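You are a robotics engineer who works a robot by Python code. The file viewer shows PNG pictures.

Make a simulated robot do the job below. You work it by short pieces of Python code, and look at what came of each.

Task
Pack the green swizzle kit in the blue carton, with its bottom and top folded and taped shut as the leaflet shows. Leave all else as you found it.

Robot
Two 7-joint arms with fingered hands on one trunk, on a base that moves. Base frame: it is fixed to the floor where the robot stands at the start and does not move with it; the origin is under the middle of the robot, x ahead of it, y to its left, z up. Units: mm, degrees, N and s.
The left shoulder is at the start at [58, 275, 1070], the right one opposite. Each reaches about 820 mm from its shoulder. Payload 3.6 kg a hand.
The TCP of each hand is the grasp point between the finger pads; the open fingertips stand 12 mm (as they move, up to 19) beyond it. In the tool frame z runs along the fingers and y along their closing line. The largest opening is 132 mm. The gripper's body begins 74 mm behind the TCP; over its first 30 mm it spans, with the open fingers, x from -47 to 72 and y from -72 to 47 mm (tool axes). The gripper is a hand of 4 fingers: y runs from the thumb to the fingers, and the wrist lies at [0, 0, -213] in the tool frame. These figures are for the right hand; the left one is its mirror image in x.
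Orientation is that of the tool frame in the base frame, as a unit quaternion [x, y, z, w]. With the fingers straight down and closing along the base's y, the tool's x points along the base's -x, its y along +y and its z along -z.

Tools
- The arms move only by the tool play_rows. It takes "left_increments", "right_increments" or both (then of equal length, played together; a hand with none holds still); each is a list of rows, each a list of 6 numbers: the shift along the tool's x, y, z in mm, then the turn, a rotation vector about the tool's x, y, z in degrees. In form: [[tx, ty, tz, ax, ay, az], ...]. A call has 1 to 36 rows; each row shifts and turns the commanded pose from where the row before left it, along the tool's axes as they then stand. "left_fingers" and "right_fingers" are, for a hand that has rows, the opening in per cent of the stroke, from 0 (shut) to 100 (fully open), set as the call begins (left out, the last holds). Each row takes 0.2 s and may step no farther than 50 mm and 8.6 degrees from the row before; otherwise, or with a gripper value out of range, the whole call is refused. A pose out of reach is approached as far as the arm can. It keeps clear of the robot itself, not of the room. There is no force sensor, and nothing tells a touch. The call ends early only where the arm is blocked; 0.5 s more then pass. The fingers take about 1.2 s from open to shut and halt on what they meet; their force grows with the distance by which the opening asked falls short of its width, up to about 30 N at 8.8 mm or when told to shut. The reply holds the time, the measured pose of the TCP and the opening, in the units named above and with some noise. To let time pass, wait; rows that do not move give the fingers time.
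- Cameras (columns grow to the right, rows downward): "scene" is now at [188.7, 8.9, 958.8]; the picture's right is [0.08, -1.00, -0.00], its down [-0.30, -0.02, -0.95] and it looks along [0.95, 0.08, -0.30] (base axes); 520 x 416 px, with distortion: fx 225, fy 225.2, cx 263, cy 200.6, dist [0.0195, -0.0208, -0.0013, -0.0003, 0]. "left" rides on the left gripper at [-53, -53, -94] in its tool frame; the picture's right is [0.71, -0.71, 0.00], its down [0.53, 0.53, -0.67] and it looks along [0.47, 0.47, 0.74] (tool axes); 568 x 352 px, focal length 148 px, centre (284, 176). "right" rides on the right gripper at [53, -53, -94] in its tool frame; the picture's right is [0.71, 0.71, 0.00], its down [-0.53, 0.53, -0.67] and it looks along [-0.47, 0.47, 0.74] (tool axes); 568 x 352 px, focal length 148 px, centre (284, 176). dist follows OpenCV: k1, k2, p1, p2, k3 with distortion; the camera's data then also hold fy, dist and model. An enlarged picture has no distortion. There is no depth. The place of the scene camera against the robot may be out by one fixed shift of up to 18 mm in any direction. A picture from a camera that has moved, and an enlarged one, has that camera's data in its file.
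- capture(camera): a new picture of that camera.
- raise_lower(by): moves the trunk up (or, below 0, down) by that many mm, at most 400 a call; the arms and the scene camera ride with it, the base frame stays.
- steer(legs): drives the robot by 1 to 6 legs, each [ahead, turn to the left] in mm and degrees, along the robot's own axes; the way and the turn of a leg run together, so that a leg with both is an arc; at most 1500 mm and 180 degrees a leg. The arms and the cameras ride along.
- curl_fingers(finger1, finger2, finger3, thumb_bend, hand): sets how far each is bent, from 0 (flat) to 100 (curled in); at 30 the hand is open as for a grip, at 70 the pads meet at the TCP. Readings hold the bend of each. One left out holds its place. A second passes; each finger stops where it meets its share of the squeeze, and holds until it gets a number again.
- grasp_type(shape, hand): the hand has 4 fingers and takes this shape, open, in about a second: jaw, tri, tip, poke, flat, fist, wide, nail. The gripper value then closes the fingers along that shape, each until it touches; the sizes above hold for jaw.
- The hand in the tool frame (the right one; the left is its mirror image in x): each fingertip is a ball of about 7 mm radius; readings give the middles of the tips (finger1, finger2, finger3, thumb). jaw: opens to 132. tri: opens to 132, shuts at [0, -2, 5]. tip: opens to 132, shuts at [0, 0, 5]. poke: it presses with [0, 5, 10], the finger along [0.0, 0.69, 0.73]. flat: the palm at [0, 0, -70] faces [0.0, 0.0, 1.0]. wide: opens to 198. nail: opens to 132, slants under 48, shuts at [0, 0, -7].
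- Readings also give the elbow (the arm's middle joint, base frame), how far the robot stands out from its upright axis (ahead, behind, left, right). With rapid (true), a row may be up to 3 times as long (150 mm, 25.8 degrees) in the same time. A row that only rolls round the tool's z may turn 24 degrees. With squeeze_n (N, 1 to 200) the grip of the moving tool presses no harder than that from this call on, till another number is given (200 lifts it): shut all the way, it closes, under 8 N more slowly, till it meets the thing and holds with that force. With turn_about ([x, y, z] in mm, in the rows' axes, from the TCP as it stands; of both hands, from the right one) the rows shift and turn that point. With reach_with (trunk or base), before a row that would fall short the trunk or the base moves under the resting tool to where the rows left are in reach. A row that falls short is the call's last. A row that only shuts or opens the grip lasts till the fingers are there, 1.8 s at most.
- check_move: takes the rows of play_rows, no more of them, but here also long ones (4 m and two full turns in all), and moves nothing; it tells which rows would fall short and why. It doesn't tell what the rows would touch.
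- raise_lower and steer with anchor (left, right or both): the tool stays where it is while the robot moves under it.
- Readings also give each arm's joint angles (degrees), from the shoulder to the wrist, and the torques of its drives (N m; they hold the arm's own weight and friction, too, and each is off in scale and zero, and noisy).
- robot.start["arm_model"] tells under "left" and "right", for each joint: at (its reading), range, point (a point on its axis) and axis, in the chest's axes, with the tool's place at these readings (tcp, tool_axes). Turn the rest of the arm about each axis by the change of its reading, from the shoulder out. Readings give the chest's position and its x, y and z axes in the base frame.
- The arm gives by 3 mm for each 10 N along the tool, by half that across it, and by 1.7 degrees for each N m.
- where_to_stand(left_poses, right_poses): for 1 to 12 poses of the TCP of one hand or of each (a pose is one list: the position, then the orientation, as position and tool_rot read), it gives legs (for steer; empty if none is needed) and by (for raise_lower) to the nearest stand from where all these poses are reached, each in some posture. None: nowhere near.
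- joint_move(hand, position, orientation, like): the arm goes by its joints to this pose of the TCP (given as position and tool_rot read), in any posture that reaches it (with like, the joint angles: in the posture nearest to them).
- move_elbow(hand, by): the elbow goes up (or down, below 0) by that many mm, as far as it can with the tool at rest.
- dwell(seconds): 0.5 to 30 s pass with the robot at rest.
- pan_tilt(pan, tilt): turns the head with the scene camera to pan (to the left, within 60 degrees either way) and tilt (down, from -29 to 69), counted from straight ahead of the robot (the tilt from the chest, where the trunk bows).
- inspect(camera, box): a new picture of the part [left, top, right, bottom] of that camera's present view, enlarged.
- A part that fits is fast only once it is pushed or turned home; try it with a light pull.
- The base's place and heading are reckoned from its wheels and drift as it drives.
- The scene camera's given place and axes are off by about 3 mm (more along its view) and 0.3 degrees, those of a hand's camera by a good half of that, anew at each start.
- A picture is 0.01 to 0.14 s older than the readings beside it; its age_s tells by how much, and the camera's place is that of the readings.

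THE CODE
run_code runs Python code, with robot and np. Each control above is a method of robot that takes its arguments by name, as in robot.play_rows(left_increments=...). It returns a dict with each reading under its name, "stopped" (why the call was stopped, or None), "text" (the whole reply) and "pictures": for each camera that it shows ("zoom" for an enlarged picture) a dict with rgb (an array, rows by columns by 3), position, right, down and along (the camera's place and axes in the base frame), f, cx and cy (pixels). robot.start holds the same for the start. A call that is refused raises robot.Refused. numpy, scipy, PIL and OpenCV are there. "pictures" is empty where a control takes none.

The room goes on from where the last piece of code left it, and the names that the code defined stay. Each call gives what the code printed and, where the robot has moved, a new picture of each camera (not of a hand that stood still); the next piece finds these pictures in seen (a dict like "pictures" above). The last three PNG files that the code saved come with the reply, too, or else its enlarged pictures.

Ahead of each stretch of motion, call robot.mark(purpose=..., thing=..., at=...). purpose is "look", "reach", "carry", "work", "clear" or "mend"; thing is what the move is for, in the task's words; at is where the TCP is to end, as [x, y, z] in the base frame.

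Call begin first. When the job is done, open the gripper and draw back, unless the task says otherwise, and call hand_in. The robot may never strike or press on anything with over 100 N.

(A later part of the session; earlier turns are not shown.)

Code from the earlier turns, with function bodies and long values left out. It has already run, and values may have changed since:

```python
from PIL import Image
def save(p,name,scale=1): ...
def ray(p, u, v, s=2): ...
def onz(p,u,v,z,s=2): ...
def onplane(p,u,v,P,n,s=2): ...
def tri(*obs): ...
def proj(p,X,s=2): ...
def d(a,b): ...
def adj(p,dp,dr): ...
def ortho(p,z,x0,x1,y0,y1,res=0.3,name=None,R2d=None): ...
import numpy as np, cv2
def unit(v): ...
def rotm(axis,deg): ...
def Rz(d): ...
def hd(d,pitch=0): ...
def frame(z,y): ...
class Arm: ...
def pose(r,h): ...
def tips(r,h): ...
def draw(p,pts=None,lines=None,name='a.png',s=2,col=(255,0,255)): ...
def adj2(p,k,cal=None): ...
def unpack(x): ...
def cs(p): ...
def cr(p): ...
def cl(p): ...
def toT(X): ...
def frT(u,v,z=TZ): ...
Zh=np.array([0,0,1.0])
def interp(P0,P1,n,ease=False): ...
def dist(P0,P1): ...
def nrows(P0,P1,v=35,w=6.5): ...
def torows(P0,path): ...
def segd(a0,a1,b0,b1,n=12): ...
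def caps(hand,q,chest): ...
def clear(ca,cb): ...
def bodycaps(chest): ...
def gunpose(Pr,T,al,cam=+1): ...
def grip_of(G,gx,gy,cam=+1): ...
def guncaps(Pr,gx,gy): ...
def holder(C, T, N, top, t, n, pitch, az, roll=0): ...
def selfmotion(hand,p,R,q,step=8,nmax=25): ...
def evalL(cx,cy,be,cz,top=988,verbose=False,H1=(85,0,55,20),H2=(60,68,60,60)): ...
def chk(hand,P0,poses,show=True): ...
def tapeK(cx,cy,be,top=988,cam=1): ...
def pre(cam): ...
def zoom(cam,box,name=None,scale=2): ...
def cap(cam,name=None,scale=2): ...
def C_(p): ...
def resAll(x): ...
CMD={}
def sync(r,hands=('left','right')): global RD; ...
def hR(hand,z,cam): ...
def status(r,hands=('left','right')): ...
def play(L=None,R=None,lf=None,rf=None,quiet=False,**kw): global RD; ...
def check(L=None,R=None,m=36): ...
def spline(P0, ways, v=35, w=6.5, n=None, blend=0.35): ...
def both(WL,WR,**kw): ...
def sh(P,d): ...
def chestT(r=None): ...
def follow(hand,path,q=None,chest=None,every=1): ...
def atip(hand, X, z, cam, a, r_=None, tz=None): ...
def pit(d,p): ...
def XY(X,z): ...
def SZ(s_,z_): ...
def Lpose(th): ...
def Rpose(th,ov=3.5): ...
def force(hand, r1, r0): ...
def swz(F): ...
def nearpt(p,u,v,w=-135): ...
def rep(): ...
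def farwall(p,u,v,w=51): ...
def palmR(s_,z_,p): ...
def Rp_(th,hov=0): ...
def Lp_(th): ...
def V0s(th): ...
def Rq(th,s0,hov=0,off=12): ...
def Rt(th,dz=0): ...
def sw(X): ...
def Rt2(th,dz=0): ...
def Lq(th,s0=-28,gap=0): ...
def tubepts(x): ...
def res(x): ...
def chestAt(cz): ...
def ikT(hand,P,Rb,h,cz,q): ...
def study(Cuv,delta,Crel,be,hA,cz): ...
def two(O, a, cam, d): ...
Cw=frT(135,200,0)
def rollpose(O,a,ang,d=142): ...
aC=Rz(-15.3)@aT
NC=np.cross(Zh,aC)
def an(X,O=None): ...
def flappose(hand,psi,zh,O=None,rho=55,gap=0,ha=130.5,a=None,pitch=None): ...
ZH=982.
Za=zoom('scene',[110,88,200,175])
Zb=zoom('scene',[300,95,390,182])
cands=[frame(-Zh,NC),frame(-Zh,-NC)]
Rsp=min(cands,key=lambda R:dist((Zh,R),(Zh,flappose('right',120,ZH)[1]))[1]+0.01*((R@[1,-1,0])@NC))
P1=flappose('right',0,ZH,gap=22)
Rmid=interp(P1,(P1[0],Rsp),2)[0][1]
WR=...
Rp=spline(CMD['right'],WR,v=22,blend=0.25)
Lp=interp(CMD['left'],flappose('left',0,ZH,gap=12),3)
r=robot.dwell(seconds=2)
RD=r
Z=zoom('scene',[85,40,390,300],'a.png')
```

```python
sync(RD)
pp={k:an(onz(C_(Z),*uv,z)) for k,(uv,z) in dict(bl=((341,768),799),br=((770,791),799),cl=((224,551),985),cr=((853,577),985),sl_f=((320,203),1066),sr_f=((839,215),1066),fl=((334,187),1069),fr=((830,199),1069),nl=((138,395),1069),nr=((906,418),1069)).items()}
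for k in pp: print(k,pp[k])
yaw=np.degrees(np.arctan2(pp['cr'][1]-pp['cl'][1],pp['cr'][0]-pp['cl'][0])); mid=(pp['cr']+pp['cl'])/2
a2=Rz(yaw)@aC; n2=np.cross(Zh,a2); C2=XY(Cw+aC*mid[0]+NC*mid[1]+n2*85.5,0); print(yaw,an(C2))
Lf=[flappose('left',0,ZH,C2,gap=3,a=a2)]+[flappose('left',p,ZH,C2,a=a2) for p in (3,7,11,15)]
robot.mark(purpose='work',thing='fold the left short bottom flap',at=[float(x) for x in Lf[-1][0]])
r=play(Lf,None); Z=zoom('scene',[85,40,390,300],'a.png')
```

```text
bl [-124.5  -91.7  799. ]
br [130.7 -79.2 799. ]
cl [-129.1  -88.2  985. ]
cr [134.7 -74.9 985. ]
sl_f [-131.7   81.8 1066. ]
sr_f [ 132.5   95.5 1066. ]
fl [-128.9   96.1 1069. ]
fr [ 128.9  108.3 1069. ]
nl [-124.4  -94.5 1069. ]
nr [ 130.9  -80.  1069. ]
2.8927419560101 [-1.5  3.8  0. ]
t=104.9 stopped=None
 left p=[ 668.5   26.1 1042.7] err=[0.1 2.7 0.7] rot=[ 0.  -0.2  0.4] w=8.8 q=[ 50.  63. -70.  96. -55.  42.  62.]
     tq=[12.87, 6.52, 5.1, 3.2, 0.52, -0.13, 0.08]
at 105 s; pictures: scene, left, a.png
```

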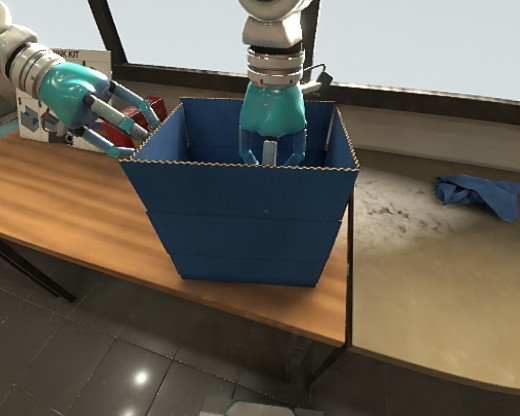

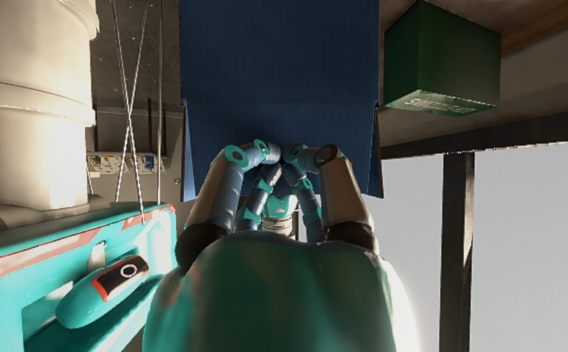

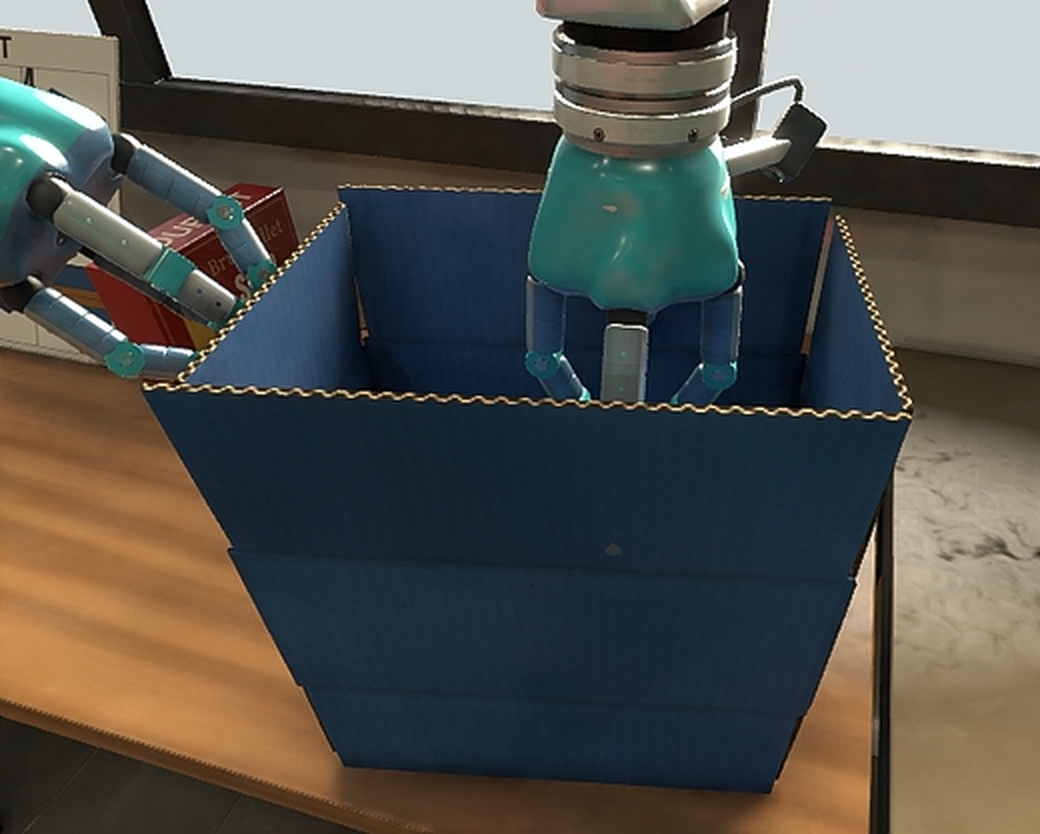

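```python
Lf=[flappose('left',p,ZH,C2,a=a2,rho=np.interp(p,[15,45],[54,50])) for p in (21,27,33,39,45)]
r=play(Lf,None); status(r,['right']); Z=zoom('scene',[85,40,390,300],'a.png')
```

```text
t=106.4 stopped=None
 left p=[ 681.2    2.5 1032.2] err=[-0.4  2.9  2.8] rot=[-0.3 -0.4  0.2] w=8.7 q=[ 62.  59. -82.  98. -70.  39.  82.]
     tq=[12.43, 4.45, 4.2, 1.83, 0.19, -0.07, 0.02]
t=106.4 stopped=None
 right p=[ 743.2 -131.6 1007.1] err=[ 1.3 -1.7 -0.1] rot=[-0.  -0.3 -0. ] w=77.0 q=[ 88.  13. -99.  72. -86.  64.  75.]
     tq=[13.95, 4.05, 5.93, -0.47, 0.17, -0.51, 0.04]
at 106 s; pictures: scene, left, a.png
```

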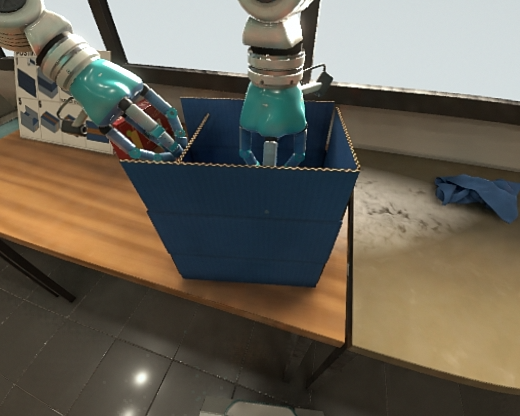

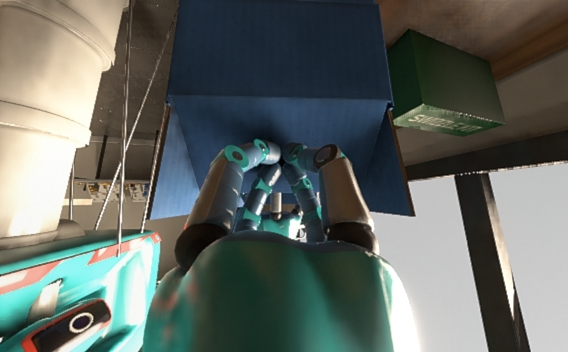

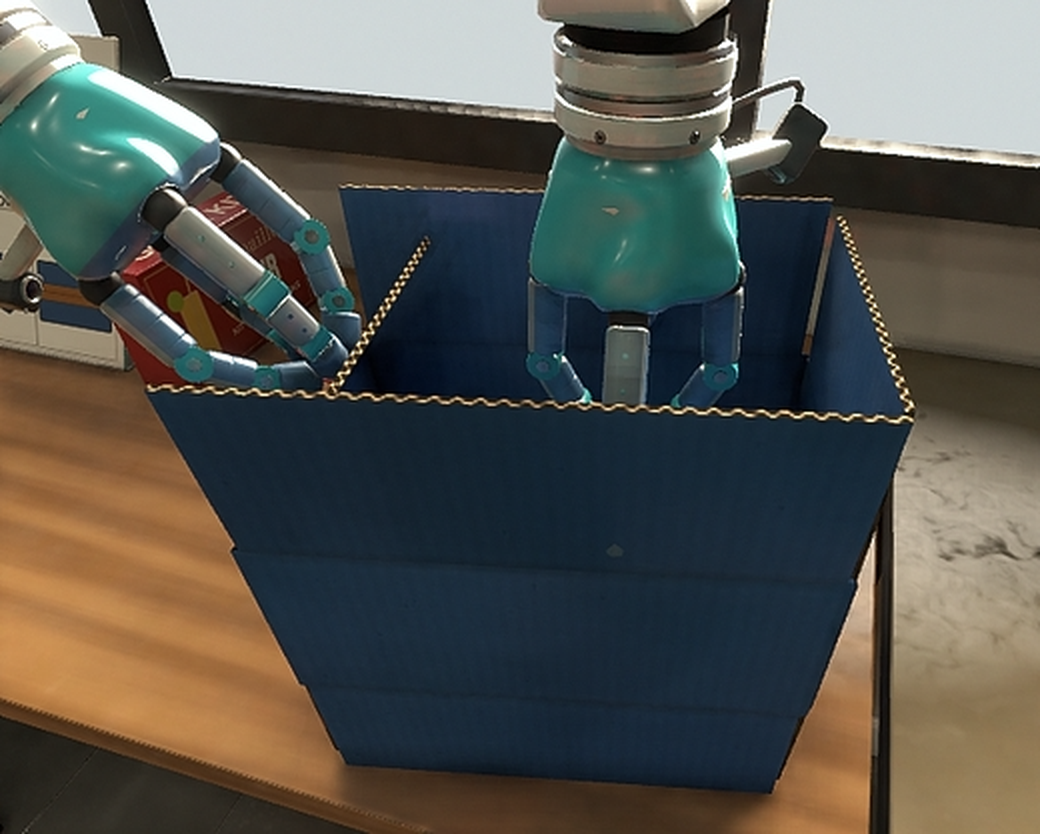

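```python
C2=C2+a2*2
Lf=[flappose('left',p,ZH,C2,a=a2,rho=np.interp(p,[45,90],[50,54]),pitch=np.interp(p,[45,95],[52,66])) for p in (53,61,69,77,85,93)]
if check(Lf,None):
    r=play(Lf,None); status(r,['right']); Z=zoom('scene',[85,40,390,300],'a.png')
```

```text
every row is in reach (6 rows)
t=108.1 stopped=None
 left p=[ 696.8  -25.2 1001.7] err=[0.5 1.8 3.8] rot=[-0.3 -0.6  0.3] w=7.6 q=[ 71.  49. -92.  96. -86.  42. 103.]
     tq=[13.09, 4.25, 3.88, 0.96, 0.04, -0.13, 0.07]
t=108.1 stopped=None
 right p=[ 743.1 -131.3 1007.3] err=[ 1.2 -1.4  0.1] rot=[-0.  -0.3 -0. ] w=76.9 q=[ 88.  13. -99.  72. -85.  64.  75.]
     tq=[13.67, 3.79, 5.62, -0.77, 0.24, -0.32, 0.01]
at 108 s; pictures: scene, left, a.png
```

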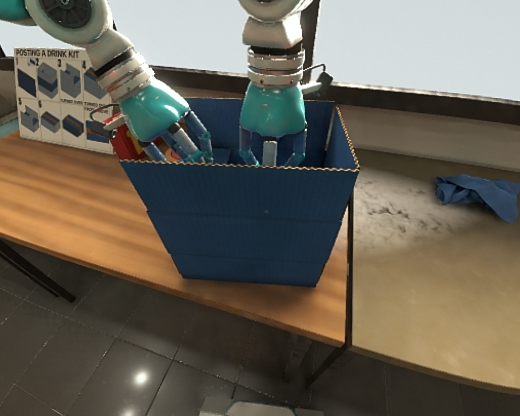

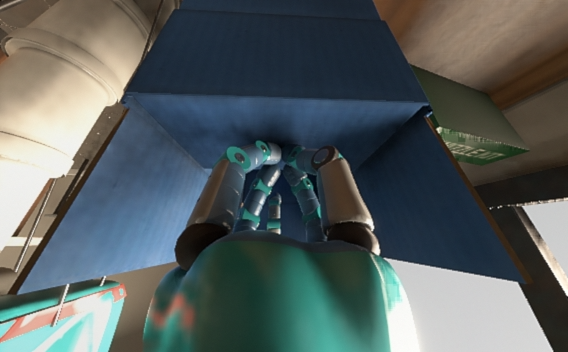

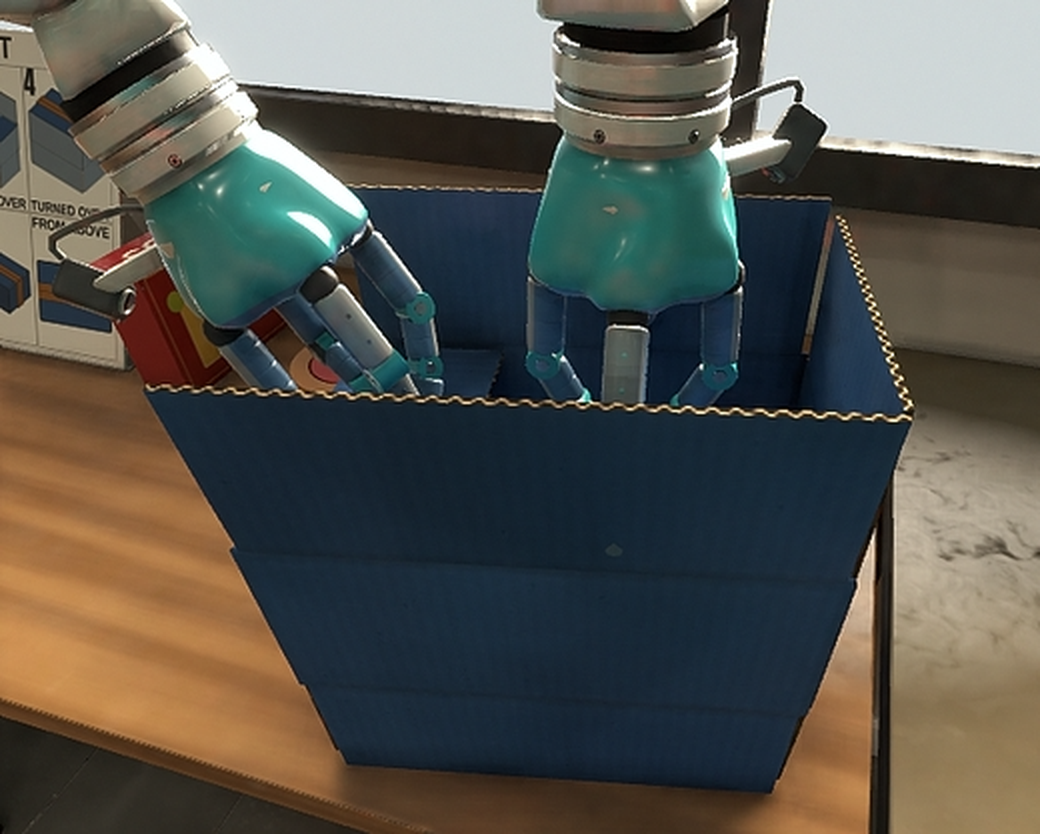

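```python
P=CMD['right']
robot.mark(purpose='reach',thing='right short bottom flap',at=[float(x) for x in flappose('right',0,ZH,C2,a=a2,rho=68)[0]])
P1=flappose('right',0,ZH,C2,a=a2,rho=68,gap=25)
Rmid=interp(P1,(P1[0],Rsp),2)[0][1]
WR=[sh(P,Zh*60+a2*5),(XY(C2+a2*65,1115),Rsp),(XY(C2+a2*160,1112),Rmid),P1,flappose('right',0,ZH,C2,a=a2,rho=68,gap=6)]
Rp=[P,P,P]+spline(P,WR,v=24,blend=0.25)
if check(None,Rp):
    r=play(None,Rp,rf=6); Z=zoom('scene',[85,40,390,300],'a.png'); Zc=zoom('right',[170,70,400,215],'b.png')
```

```text
every row is in reach (20 rows)
t=112.6 stopped=None
 right p=[ 809.6 -232.4 1054.1] err=[-0.1 -1.2  1.2] rot=[-0.3 -0.1 -0.2] w=8.8 q=[ 56.  51. -72.  88. -50.  43.  59.]
     tq=[11.58, 8.29, 5.09, 1.31, 0.19, -0.08, 0.06]
at 113 s; pictures: scene, right, a.png, b.png
```

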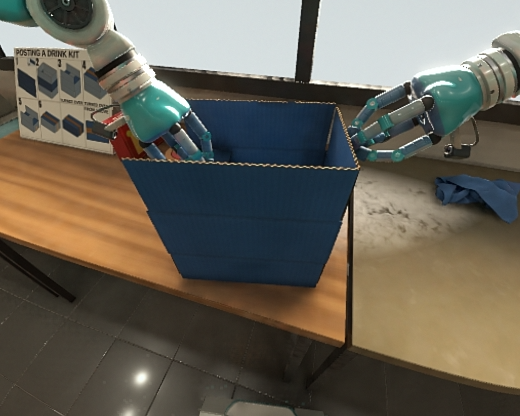

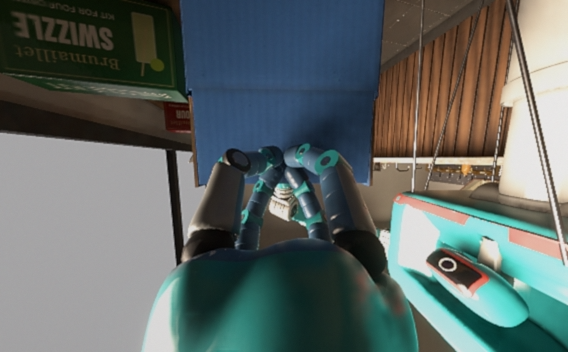

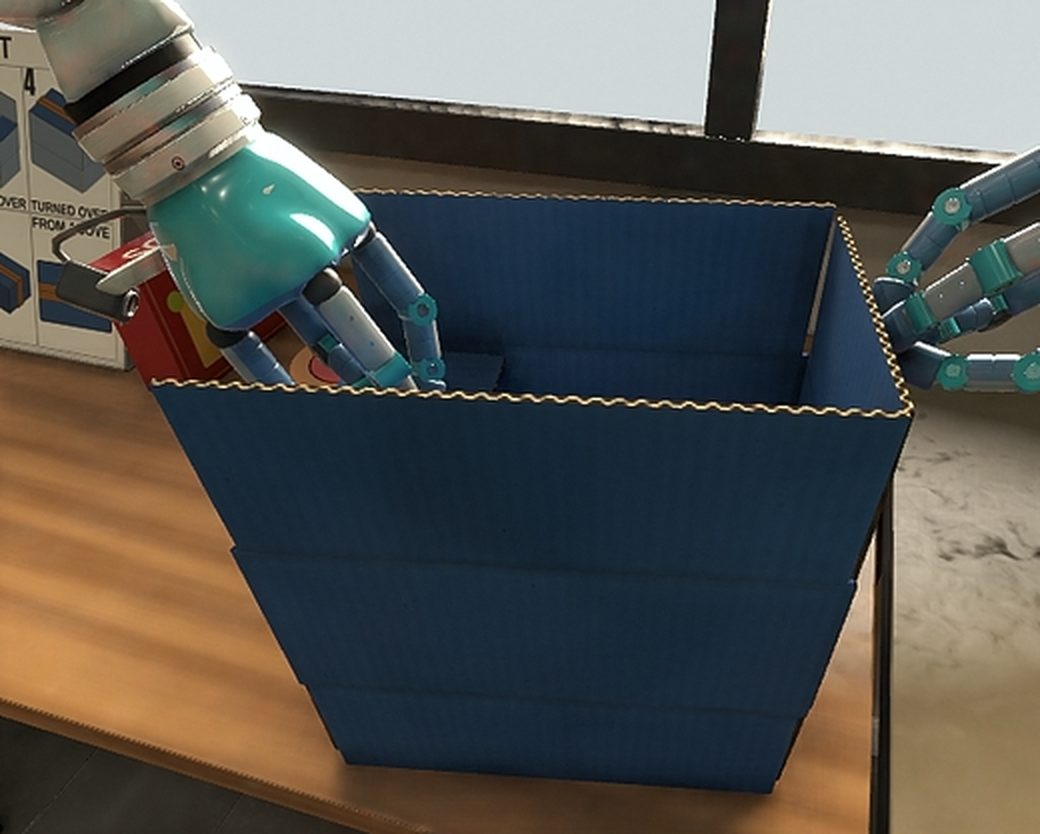

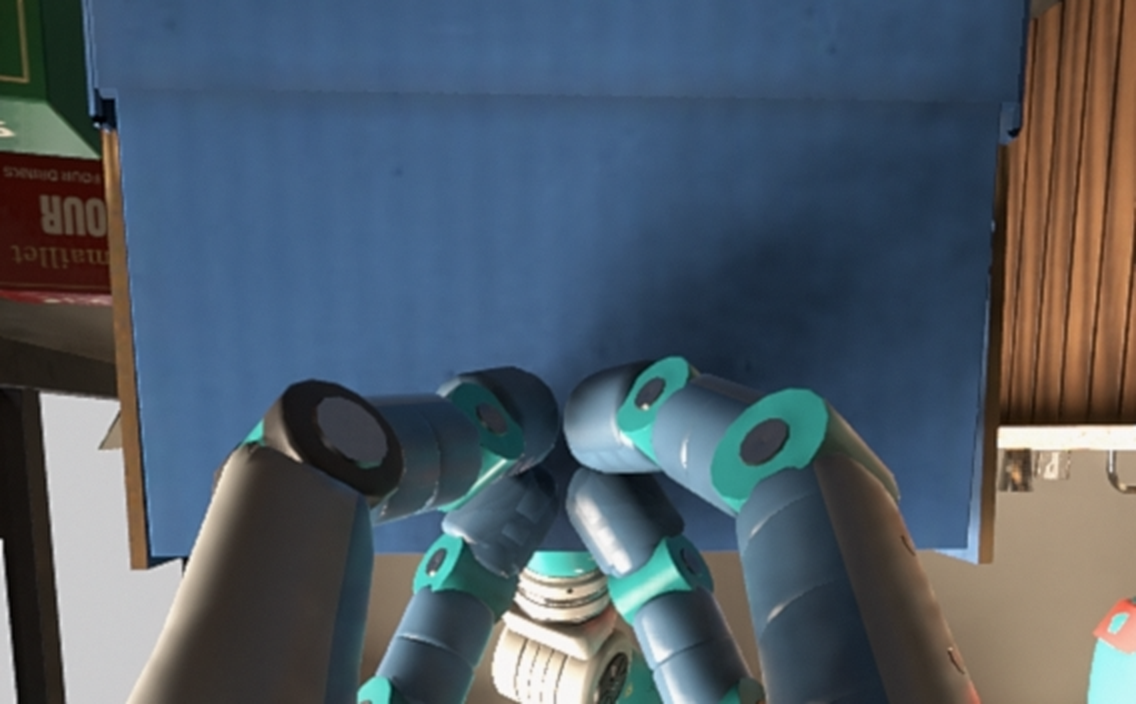

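```python
Rf=[flappose('right',p,ZH,C2,a=a2,rho=np.interp(p,[0,40],[68,61])) for p in (0,5,11,18,25,32,40)]
robot.mark(purpose='work',thing='fold the right short bottom flap',at=[float(x) for x in Rf[-1][0]])
r=play(None,Rf); status(r,['left']); Z=zoom('scene',[85,40,390,300],'a.png')
```

```text
t=114.5 stopped=None
 right p=[ 782.4 -186.5 1039.7] err=[-2.1 -0.8 -0.5] rot=[-0.1 -0.2 -0.3] w=9.0 q=[ 72.  44. -90.  90. -66.  36.  84.]
     tq=[12.98, 5.13, 5.41, 0.05, 0.22, -0.13, -0.01]
t=114.5 stopped=None
 left p=[697.9 -25.  998.3] err=[1.6 2.  0.4] rot=[-0.3 -0.4  0.1] w=7.1 q=[ 71.  48. -92.  95. -86.  42. 103.]
     tq=[13.1, 5.67, 4.2, 0.37, 0.03, 0.02, 0.03]
at 114 s; pictures: scene, right, a.png
```

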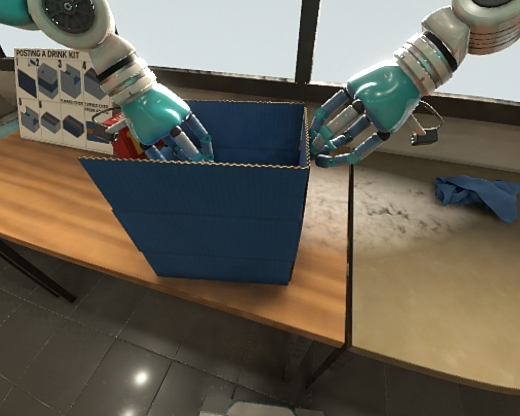

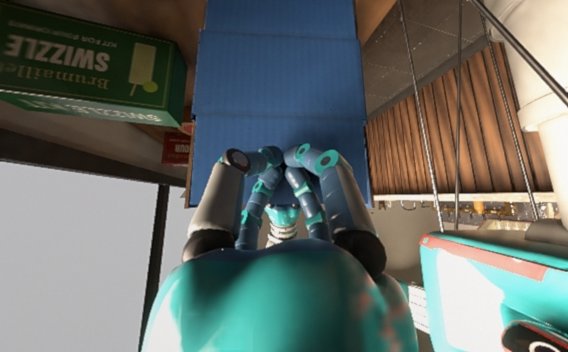

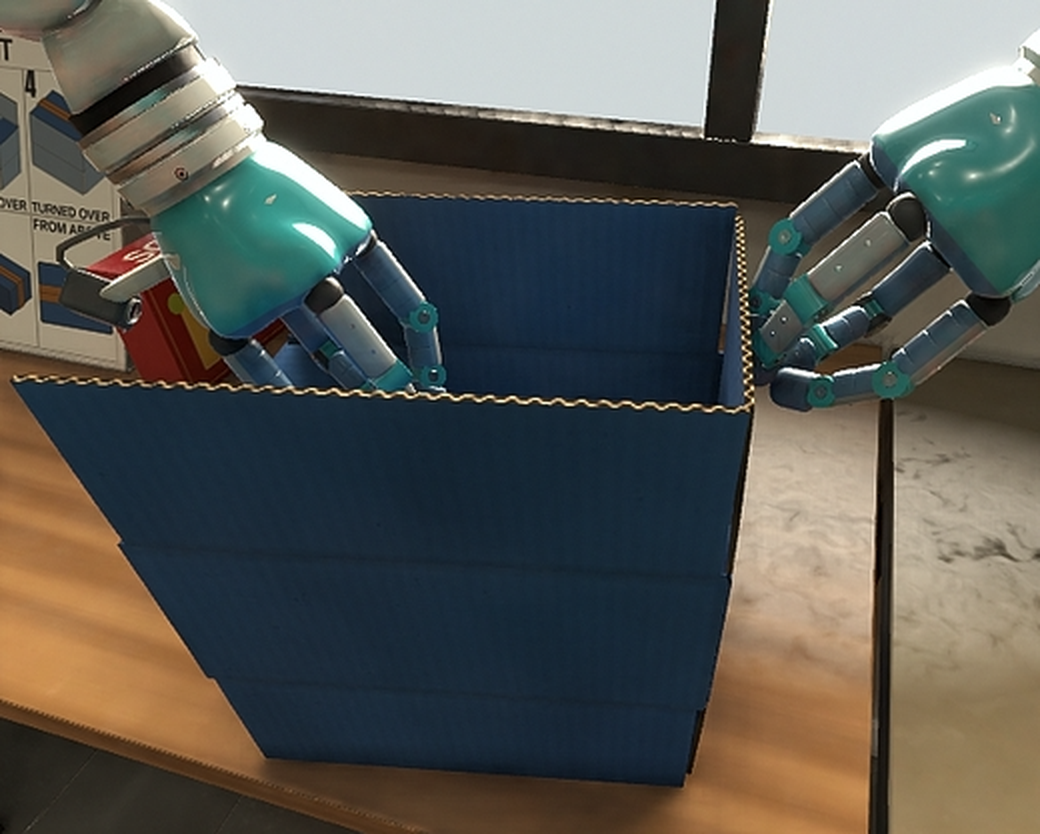

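```python
pp={k:an(onz(C_(Z),*uv,z)) for k,(uv,z) in dict(bl=((266,757),799),br=((684,786),799),cl=((118,543),985),cr=((731,575),985),fr=((736,202),1069),nl=((12,380),1069),nr=((748,411),1069),sr_f=((741,217),1066)).items()}
for k in pp: print(k,pp[k])
print([an(t) for t in tips(RD,'left')],[an(t) for t in tips(RD,'right')])
F3=cap('left','b.png'); Zc=zoom('right',[170,70,400,215],'c.png')
```

```text
bl [-173.3  -88.7  799. ]
br [ 80.6 -80.5 799. ]
cl [-178.5  -86.8  985. ]
cr [ 85.1 -77.3 985. ]
fr [  81.4  104.2 1069. ]
nl [-175.8  -87.9 1069. ]
nr [  80.2  -78.9 1069. ]
sr_f [  83.9   92.6 1066. ]
[array([-82.5,  -5.2, 989.7]), array([-69.3,  -5.3, 996.7]), array([-69.4,  10.9, 997.9]), array([-84. ,  10.5, 988.9])] [array([ 106. ,    0.7, 1030.9]), array([  94.3,   -2.3, 1040.5]), array([  92.6,   14.8, 1039.9]), array([ 105.9,   14.3, 1031.1])]
at 114 s; pictures: b.png, c.png
```

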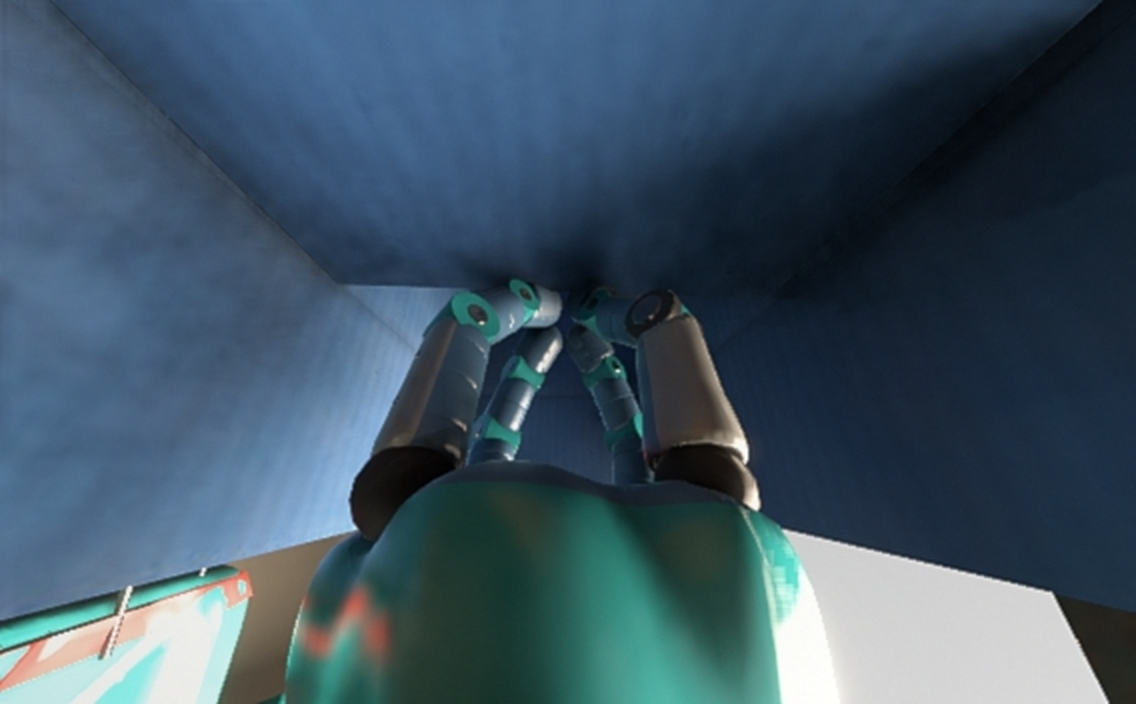

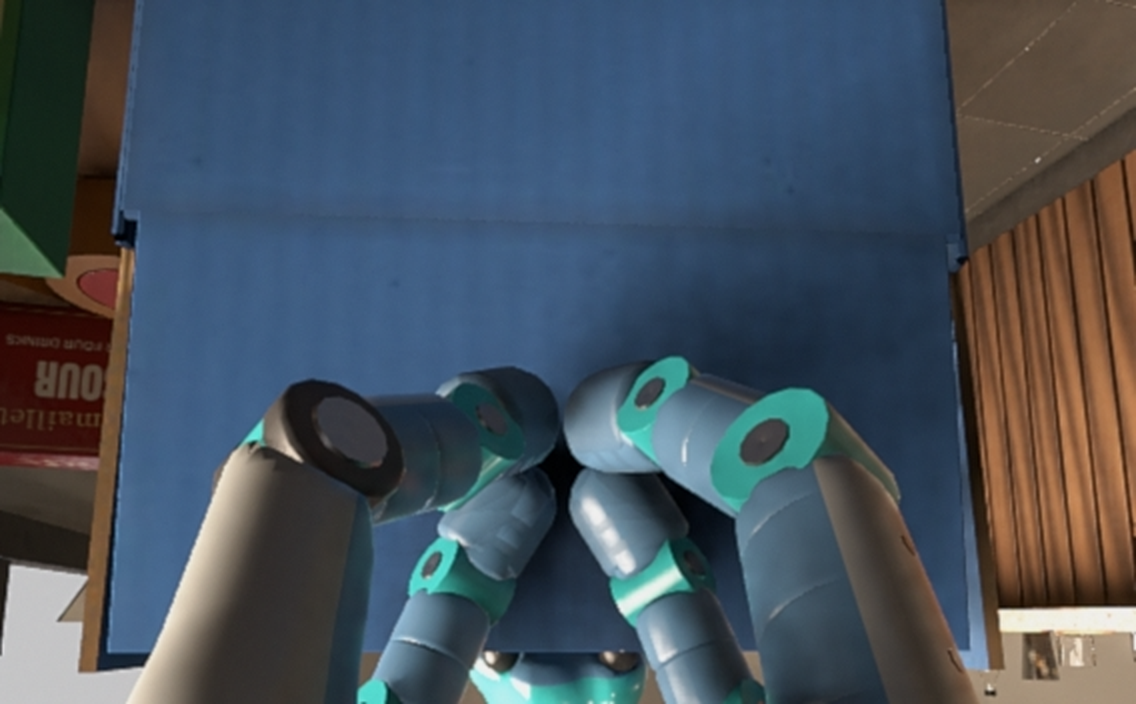

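```python
yaw=np.degrees(np.arctan2(pp['cr'][1]-pp['cl'][1],pp['cr'][0]-pp['cl'][0])); mid=(pp['cr']+pp['cl'])/2
a3=Rz(yaw)@aC; n3=np.cross(Zh,a3); C3=XY(Cw+aC*mid[0]+NC*mid[1]+n3*86,0); print(yaw,an(C3))
def stopL(C,a,z,gap=0,p=40):
    zt=pit(a,p); R=hR('left',zt,-Zh*np.cos(np.radians(p))-a*np.sin(np.radians(p)))
    X=XY(C-a*(132+9+gap+8*np.sin(np.radians(p))),z); return (X-zt*5,R)
P=CMD['left']
WL=[sh(P,Zh*14-a3*22),(XY(C3-a3*135,1018),interp(P,stopL(C3,a3,965),2)[0][1]),stopL(C3,a3,992,gap=14),stopL(C3,a3,964,gap=8),stopL(C3,a3,964,gap=0)]
Lp=spline(P,WL,v=16,blend=0.25); print([an(p[0]) for p in Lp])
if check(Lp,None):
    robot.mark(purpose='mend',thing='left wall of the blue carton',at=[float(x) for x in Lp[-1][0]])
    r=play(Lp,None); Z=zoom('scene',[20,40,370,320],'a.png'); F3=cap('left','b.png')
```

```text
2.062000216083951 [-49.8   3.9   0. ]
[array([ -90.5,   -0.4, 1005.7]), array([-104.5,   -0.7, 1011. ]), array([-119.5,   -0.8, 1013.3]), array([-134.9,   -0.9, 1014.4]), array([-150.2,   -0.9, 1015.5]), array([-165.6,   -1. , 1016.6]), array([-180.4,   -1.1, 1015.6]), array([-193.8,   -1.4, 1010.2]), array([-204.9,   -1.7, 1000.8]), array([-210.1,   -1.9,  988.7]), array([-207.9,   -1.8,  976.1]), array([-199.6,   -1.5,  967.2])]
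every row is in reach (12 rows)
t=117.4 stopped=None
 left p=[641.5  83.2 968.5] err=[0.5 1.1 1.3] rot=[ 0.1 -0.4  0.1] w=7.6 q=[ 42.  59. -68.  79. -47.  49.  40.]
     tq=[10.83, 8.63, 3.13, 0.44, 0.12, 0.02, 0.0]
at 117 s; pictures: scene, left, a.png, b.png
```

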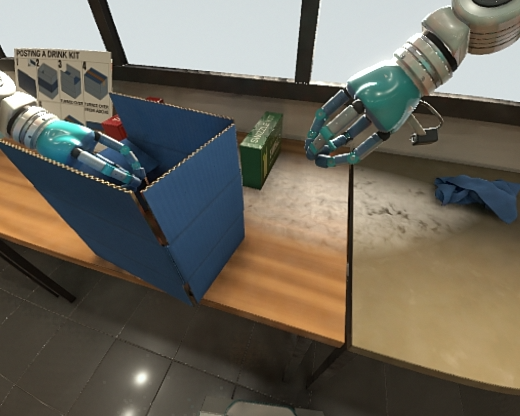

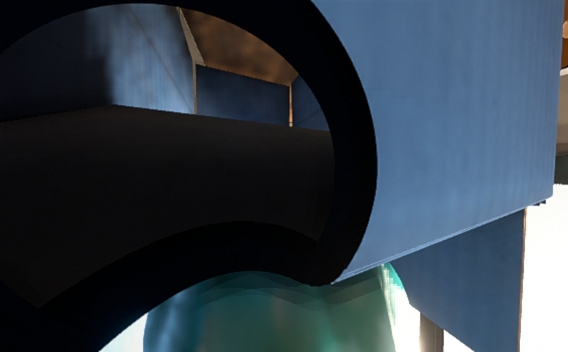

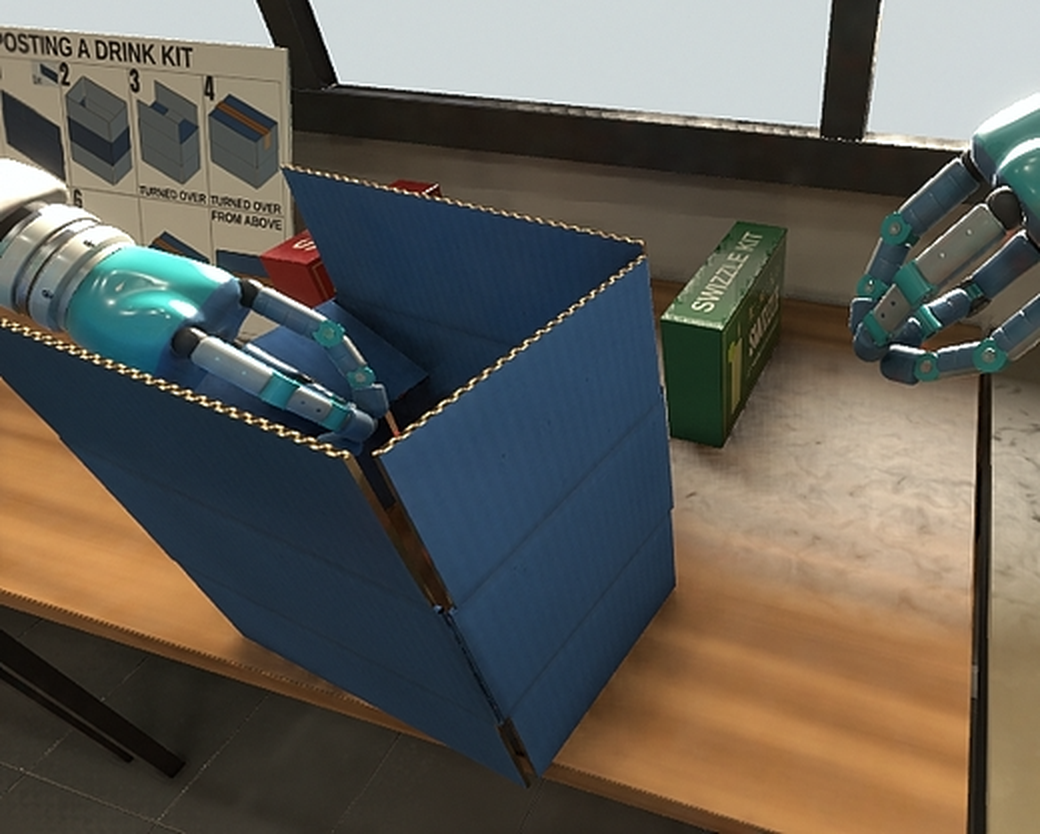

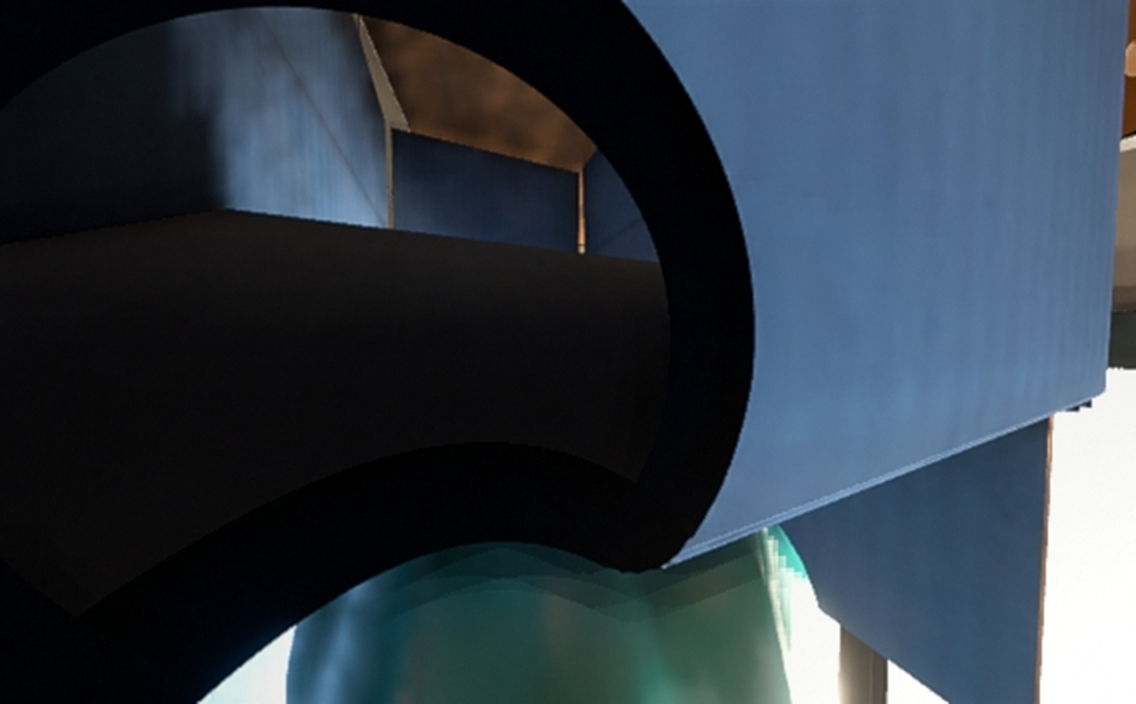

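```python
pts=dict(b_nl=((243,634),799),b_nr=((528,786),799),b_rn=((538,779),802),b_rf=((676,587),802),c_nr=((443,611),985),c_nl=((60,438),985),c2_nl=((174,559),883),c2_nr=((505,724),883),c2_rf=((673,508),885),t_nr=((347,458),1069),t_rn=((379,455),1066),t_rf=((649,259),1066),t_fr=((644,243),1069),t_fl=((281,165),1069))
for k,(uv,z) in pts.items(): X=onz(C_(Z),*uv,z); print(k,toT(X),an(X))
print('left tips',[toT(t) for t in tips(RD,'left')]); p,R=pose(RD,'left'); print('cam',toT(p+R@[-53,-53,-94]),'palm',toT(p+R@[0,0,-70]),'wrist',toT(p+R@[0,0,-213]))
print('kit',toT(onz(C_(Z),722,446,799)),toT(onz(C_(Z),671,436,799)))
print('edge',toT(onz(C_(Z),0,590,799)),toT(onz(C_(Z),560,770,799)))
Zr=cap('right','b.png')
```

```text
b_nl [ 25.7 510.6 799. ] [-324.7  -54.3  799. ]
b_nr [-14.4 259.8 799. ] [ -84.5 -136.9  799. ]
b_rn [ -9.8 254.7 802. ] [ -78.8 -133.3  802. ]
b_rf [149.7 221.  802. ] [-18.2  18.1 802. ]
c_nr [-14.3 255.3 985. ] [ -80.1 -137.6  985. ]
c_nl [ 25.9 512.8 985. ] [-326.9  -53.7  985. ]
c2_nl [ 26.7 512.8 883. ] [-326.7  -53.   883. ]
c2_nr [-13.5 253.9 883. ] [ -78.6 -137.   883. ]
c2_rf [155.  220.4 885. ] [-16.6  23.2 885. ]
t_nr [ -15.   261.5 1069. ] [ -86.3 -137.2 1069. ]
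t_rn [  -8.3  255.7 1066. ] [ -79.4 -131.6 1066. ]
t_rf [ 151.2  220.7 1066. ] [ -17.6   19.5 1066. ]
t_fr [ 161.1  226.9 1069. ] [ -22.    30.4 1069. ]
t_fl [ 202.3  482.2 1069. ] [-266.4  114.8 1069. ]
left tips [array([ 92.2, 396.6, 959.3]), array([ 93.8, 387.3, 970.7]), array([109.7, 390.4, 972.2]), array([107.6, 399.8, 958.8])]
cam [ 74.9 514.9 971.3] palm [  88.5  449.8 1013.4] wrist [  65.1  557.  1105.1]
kit [320.7 233.9 799. ] [321.3 285.7 799. ]
edge [  6.7 720.4 799. ] [ -0.2 245.3 799. ]
at 117 s; pictures: b.png
```

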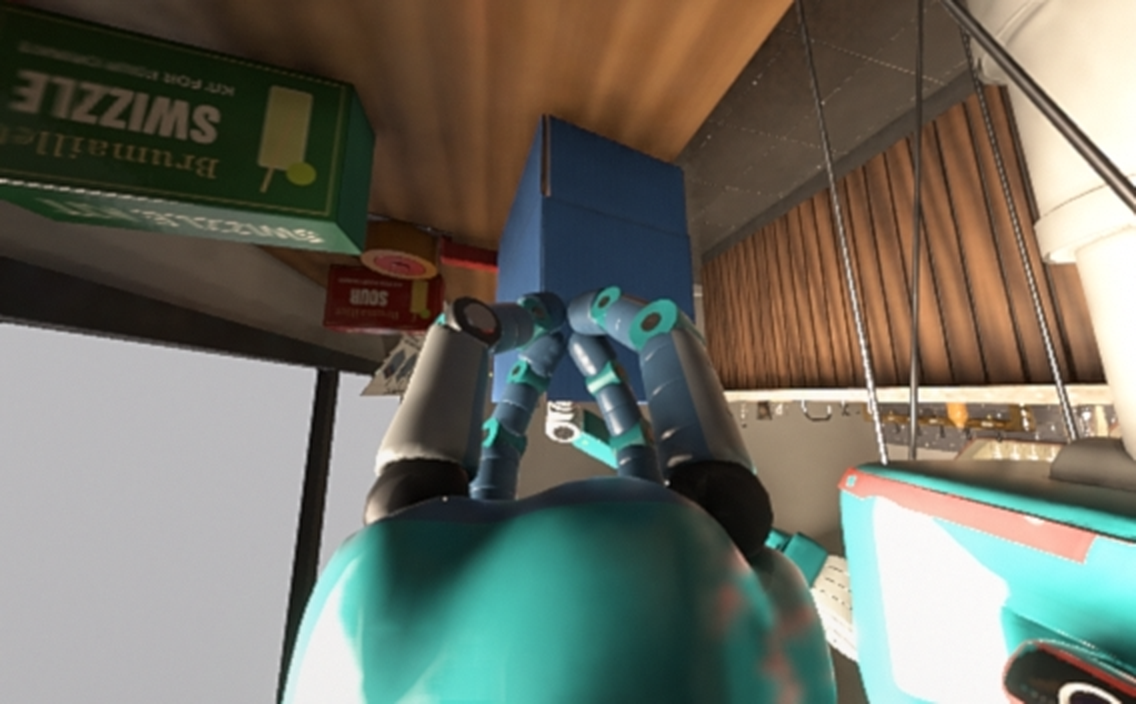

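```python
UH=16.26
fn=onz(C_(Z),379,455,1066); ff=onz(C_(Z),649,259,1066); fm=(fn+ff)/2
print('from right cam',toT(tri((C_(Zr),550,402),(C_(Z),649,259))[0]),toT(ff))
out=unit(np.cross(ff-fn,Zh)); print(out)
Ppin=(XY(fm,1048),hR('right',-Zh,out))
WR=[sh(CMD['right'],Zh*45+aC*-20),(XY(fm+out*25,1115),Ppin[1]),sh(Ppin,Zh*40),Ppin]
WR[0]=(WR[0][0],interp(CMD['right'],Ppin,3)[0][1])
Rp=spline(CMD['right'],WR,v=24,blend=0.25); print([toT(p[0]) for p in Rp])
if check(None,Rp):
    robot.mark(purpose='mend',thing='right short flap of the blue carton',at=[float(x) for x in Ppin[0]])
    r=play(None,Rp,rf=42); Z=zoom('scene',[20,40,370,320],'a.png'); Zr=cap('right','b.png')
```

```text
from right cam [ 149.   219.7 1067.9] [ 151.2  220.7 1066. ]
[ 0.1 -1.   0. ]
[array([ 160.5,  106.8, 1057.8]), array([ 158. ,  115.2, 1074.2]), array([ 150. ,  126.7, 1085.8]), array([ 136.4,  141.5, 1092.3]), array([ 121.1,  157.2, 1097.3]), array([ 105.8,  173. , 1102.2]), array([  90.4,  188.7, 1107.1]), array([  76.6,  204.4, 1110.3]), array([  69.9,  219.8, 1105.3]), array([  70. ,  231.7, 1090.4]), array([  71.3,  237.5, 1070.3]), array([  71.4,  238.2, 1048. ])]
every row is in reach (12 rows)
t=120.3 stopped=None
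 right p=[ 657.   -77.5 1048.4] err=[-1.7  0.1  0.4] rot=[-0.2  0.2  0.1] w=53.6 q=[ 102.    1. -105.   69.  -70.   61.  148.]
     tq=[11.37, 8.47, 3.77, -1.65, -0.05, -0.03, -0.01]
at 120 s; pictures: scene, right, a.png, b.png
```

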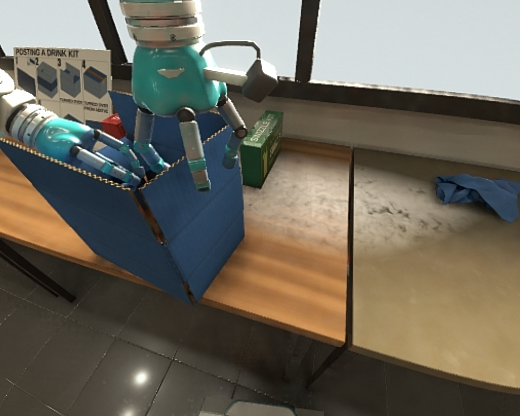

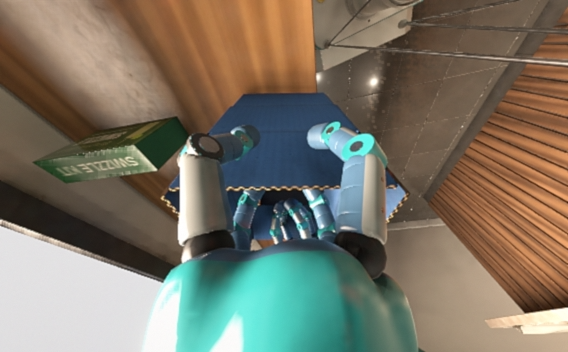

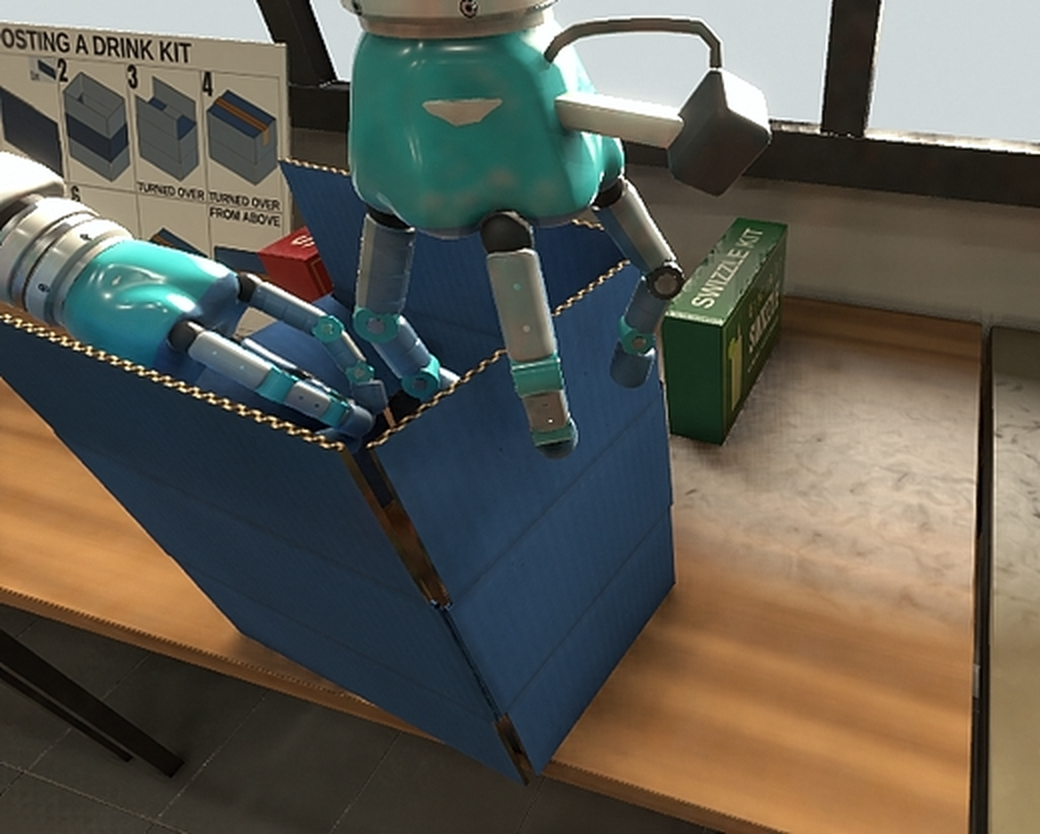

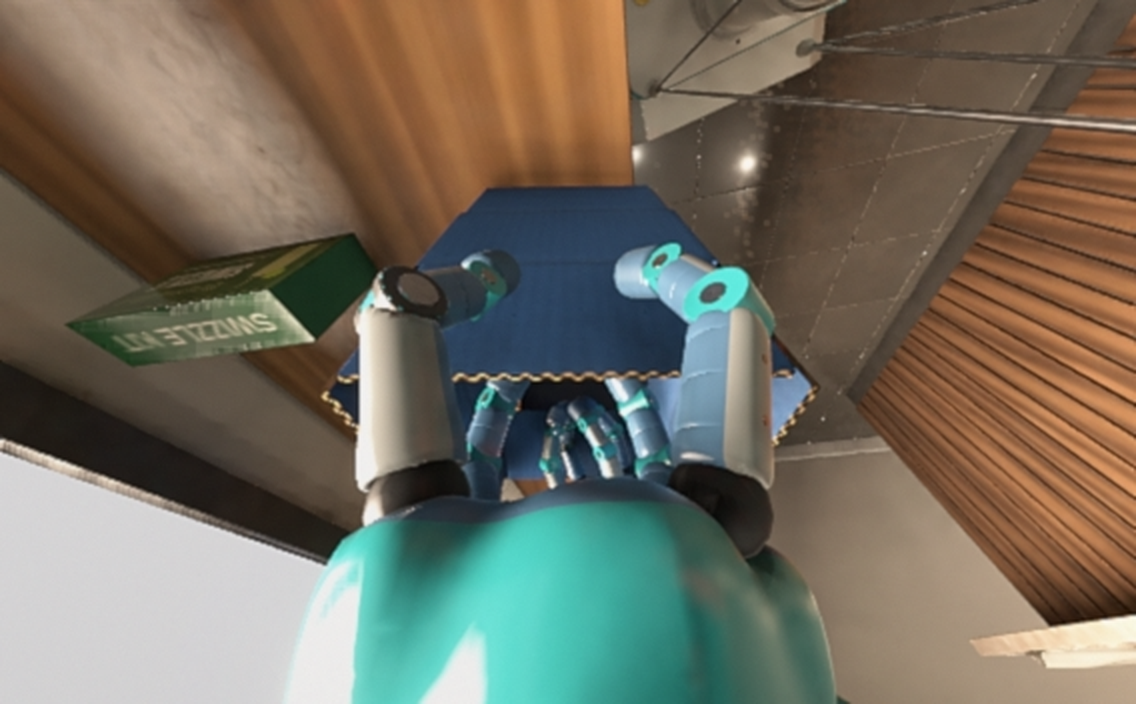

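```python
r=play(None,[CMD['right']],rf=0,squeeze_n=18); print(r['right_fingertips'])
P=CMD['left']
Lp=[sh(P,Zh*d) for d in (6,16,30,48,70,95,118,135)]
robot.mark(purpose='clear',thing='blue carton',at=[float(x) for x in Lp[-1][0]])
if check(Lp,None):
    r=play(Lp,None); status(r,['right']); Z=zoom('scene',[20,40,370,320],'a.png'); F3=cap('left','b.png')
```

```text
t=122.4 stopped=None
 right p=[ 657.4  -77.8 1048.4] err=[-1.3 -0.2  0.4] rot=[-0.   0.1  0.1] w=4.3 q=[ 102.    1. -105.   69.  -70.   61.  148.]
     tq=[11.82, 7.53, 4.02, -2.33, -0.05, 0.02, 0.0]
[[8.2, -0.4, 4.9], [-0.1, 9.2, 5.0], [-9.3, 0.4, 6.5], [-0.2, -8.1, 5.0]]
every row is in reach (8 rows)
t=124.5 stopped=None
 left p=[ 641.9   84.  1099.6] err=[ 0.9  1.9 -2.6] rot=[-0.2 -0.2  0.1] w=7.6 q=[ 52.  73. -67.  96. -45.  51.  55.]
     tq=[12.0, 8.44, 5.07, 0.42, 0.43, 0.13, 0.01]
t=124.5 stopped=None
 right p=[ 658.6  -77.7 1048.8] err=[-0.1 -0.1  0.8] rot=[-0.1 -0.   0.1] w=3.7 q=[ 102.    0. -105.   69.  -70.   60.  148.]
     tq=[12.43, 8.56, 4.32, -1.86, 0.01, -0.01, 0.02]
at 124 s; pictures: scene, right, left, a.png, b.png
```

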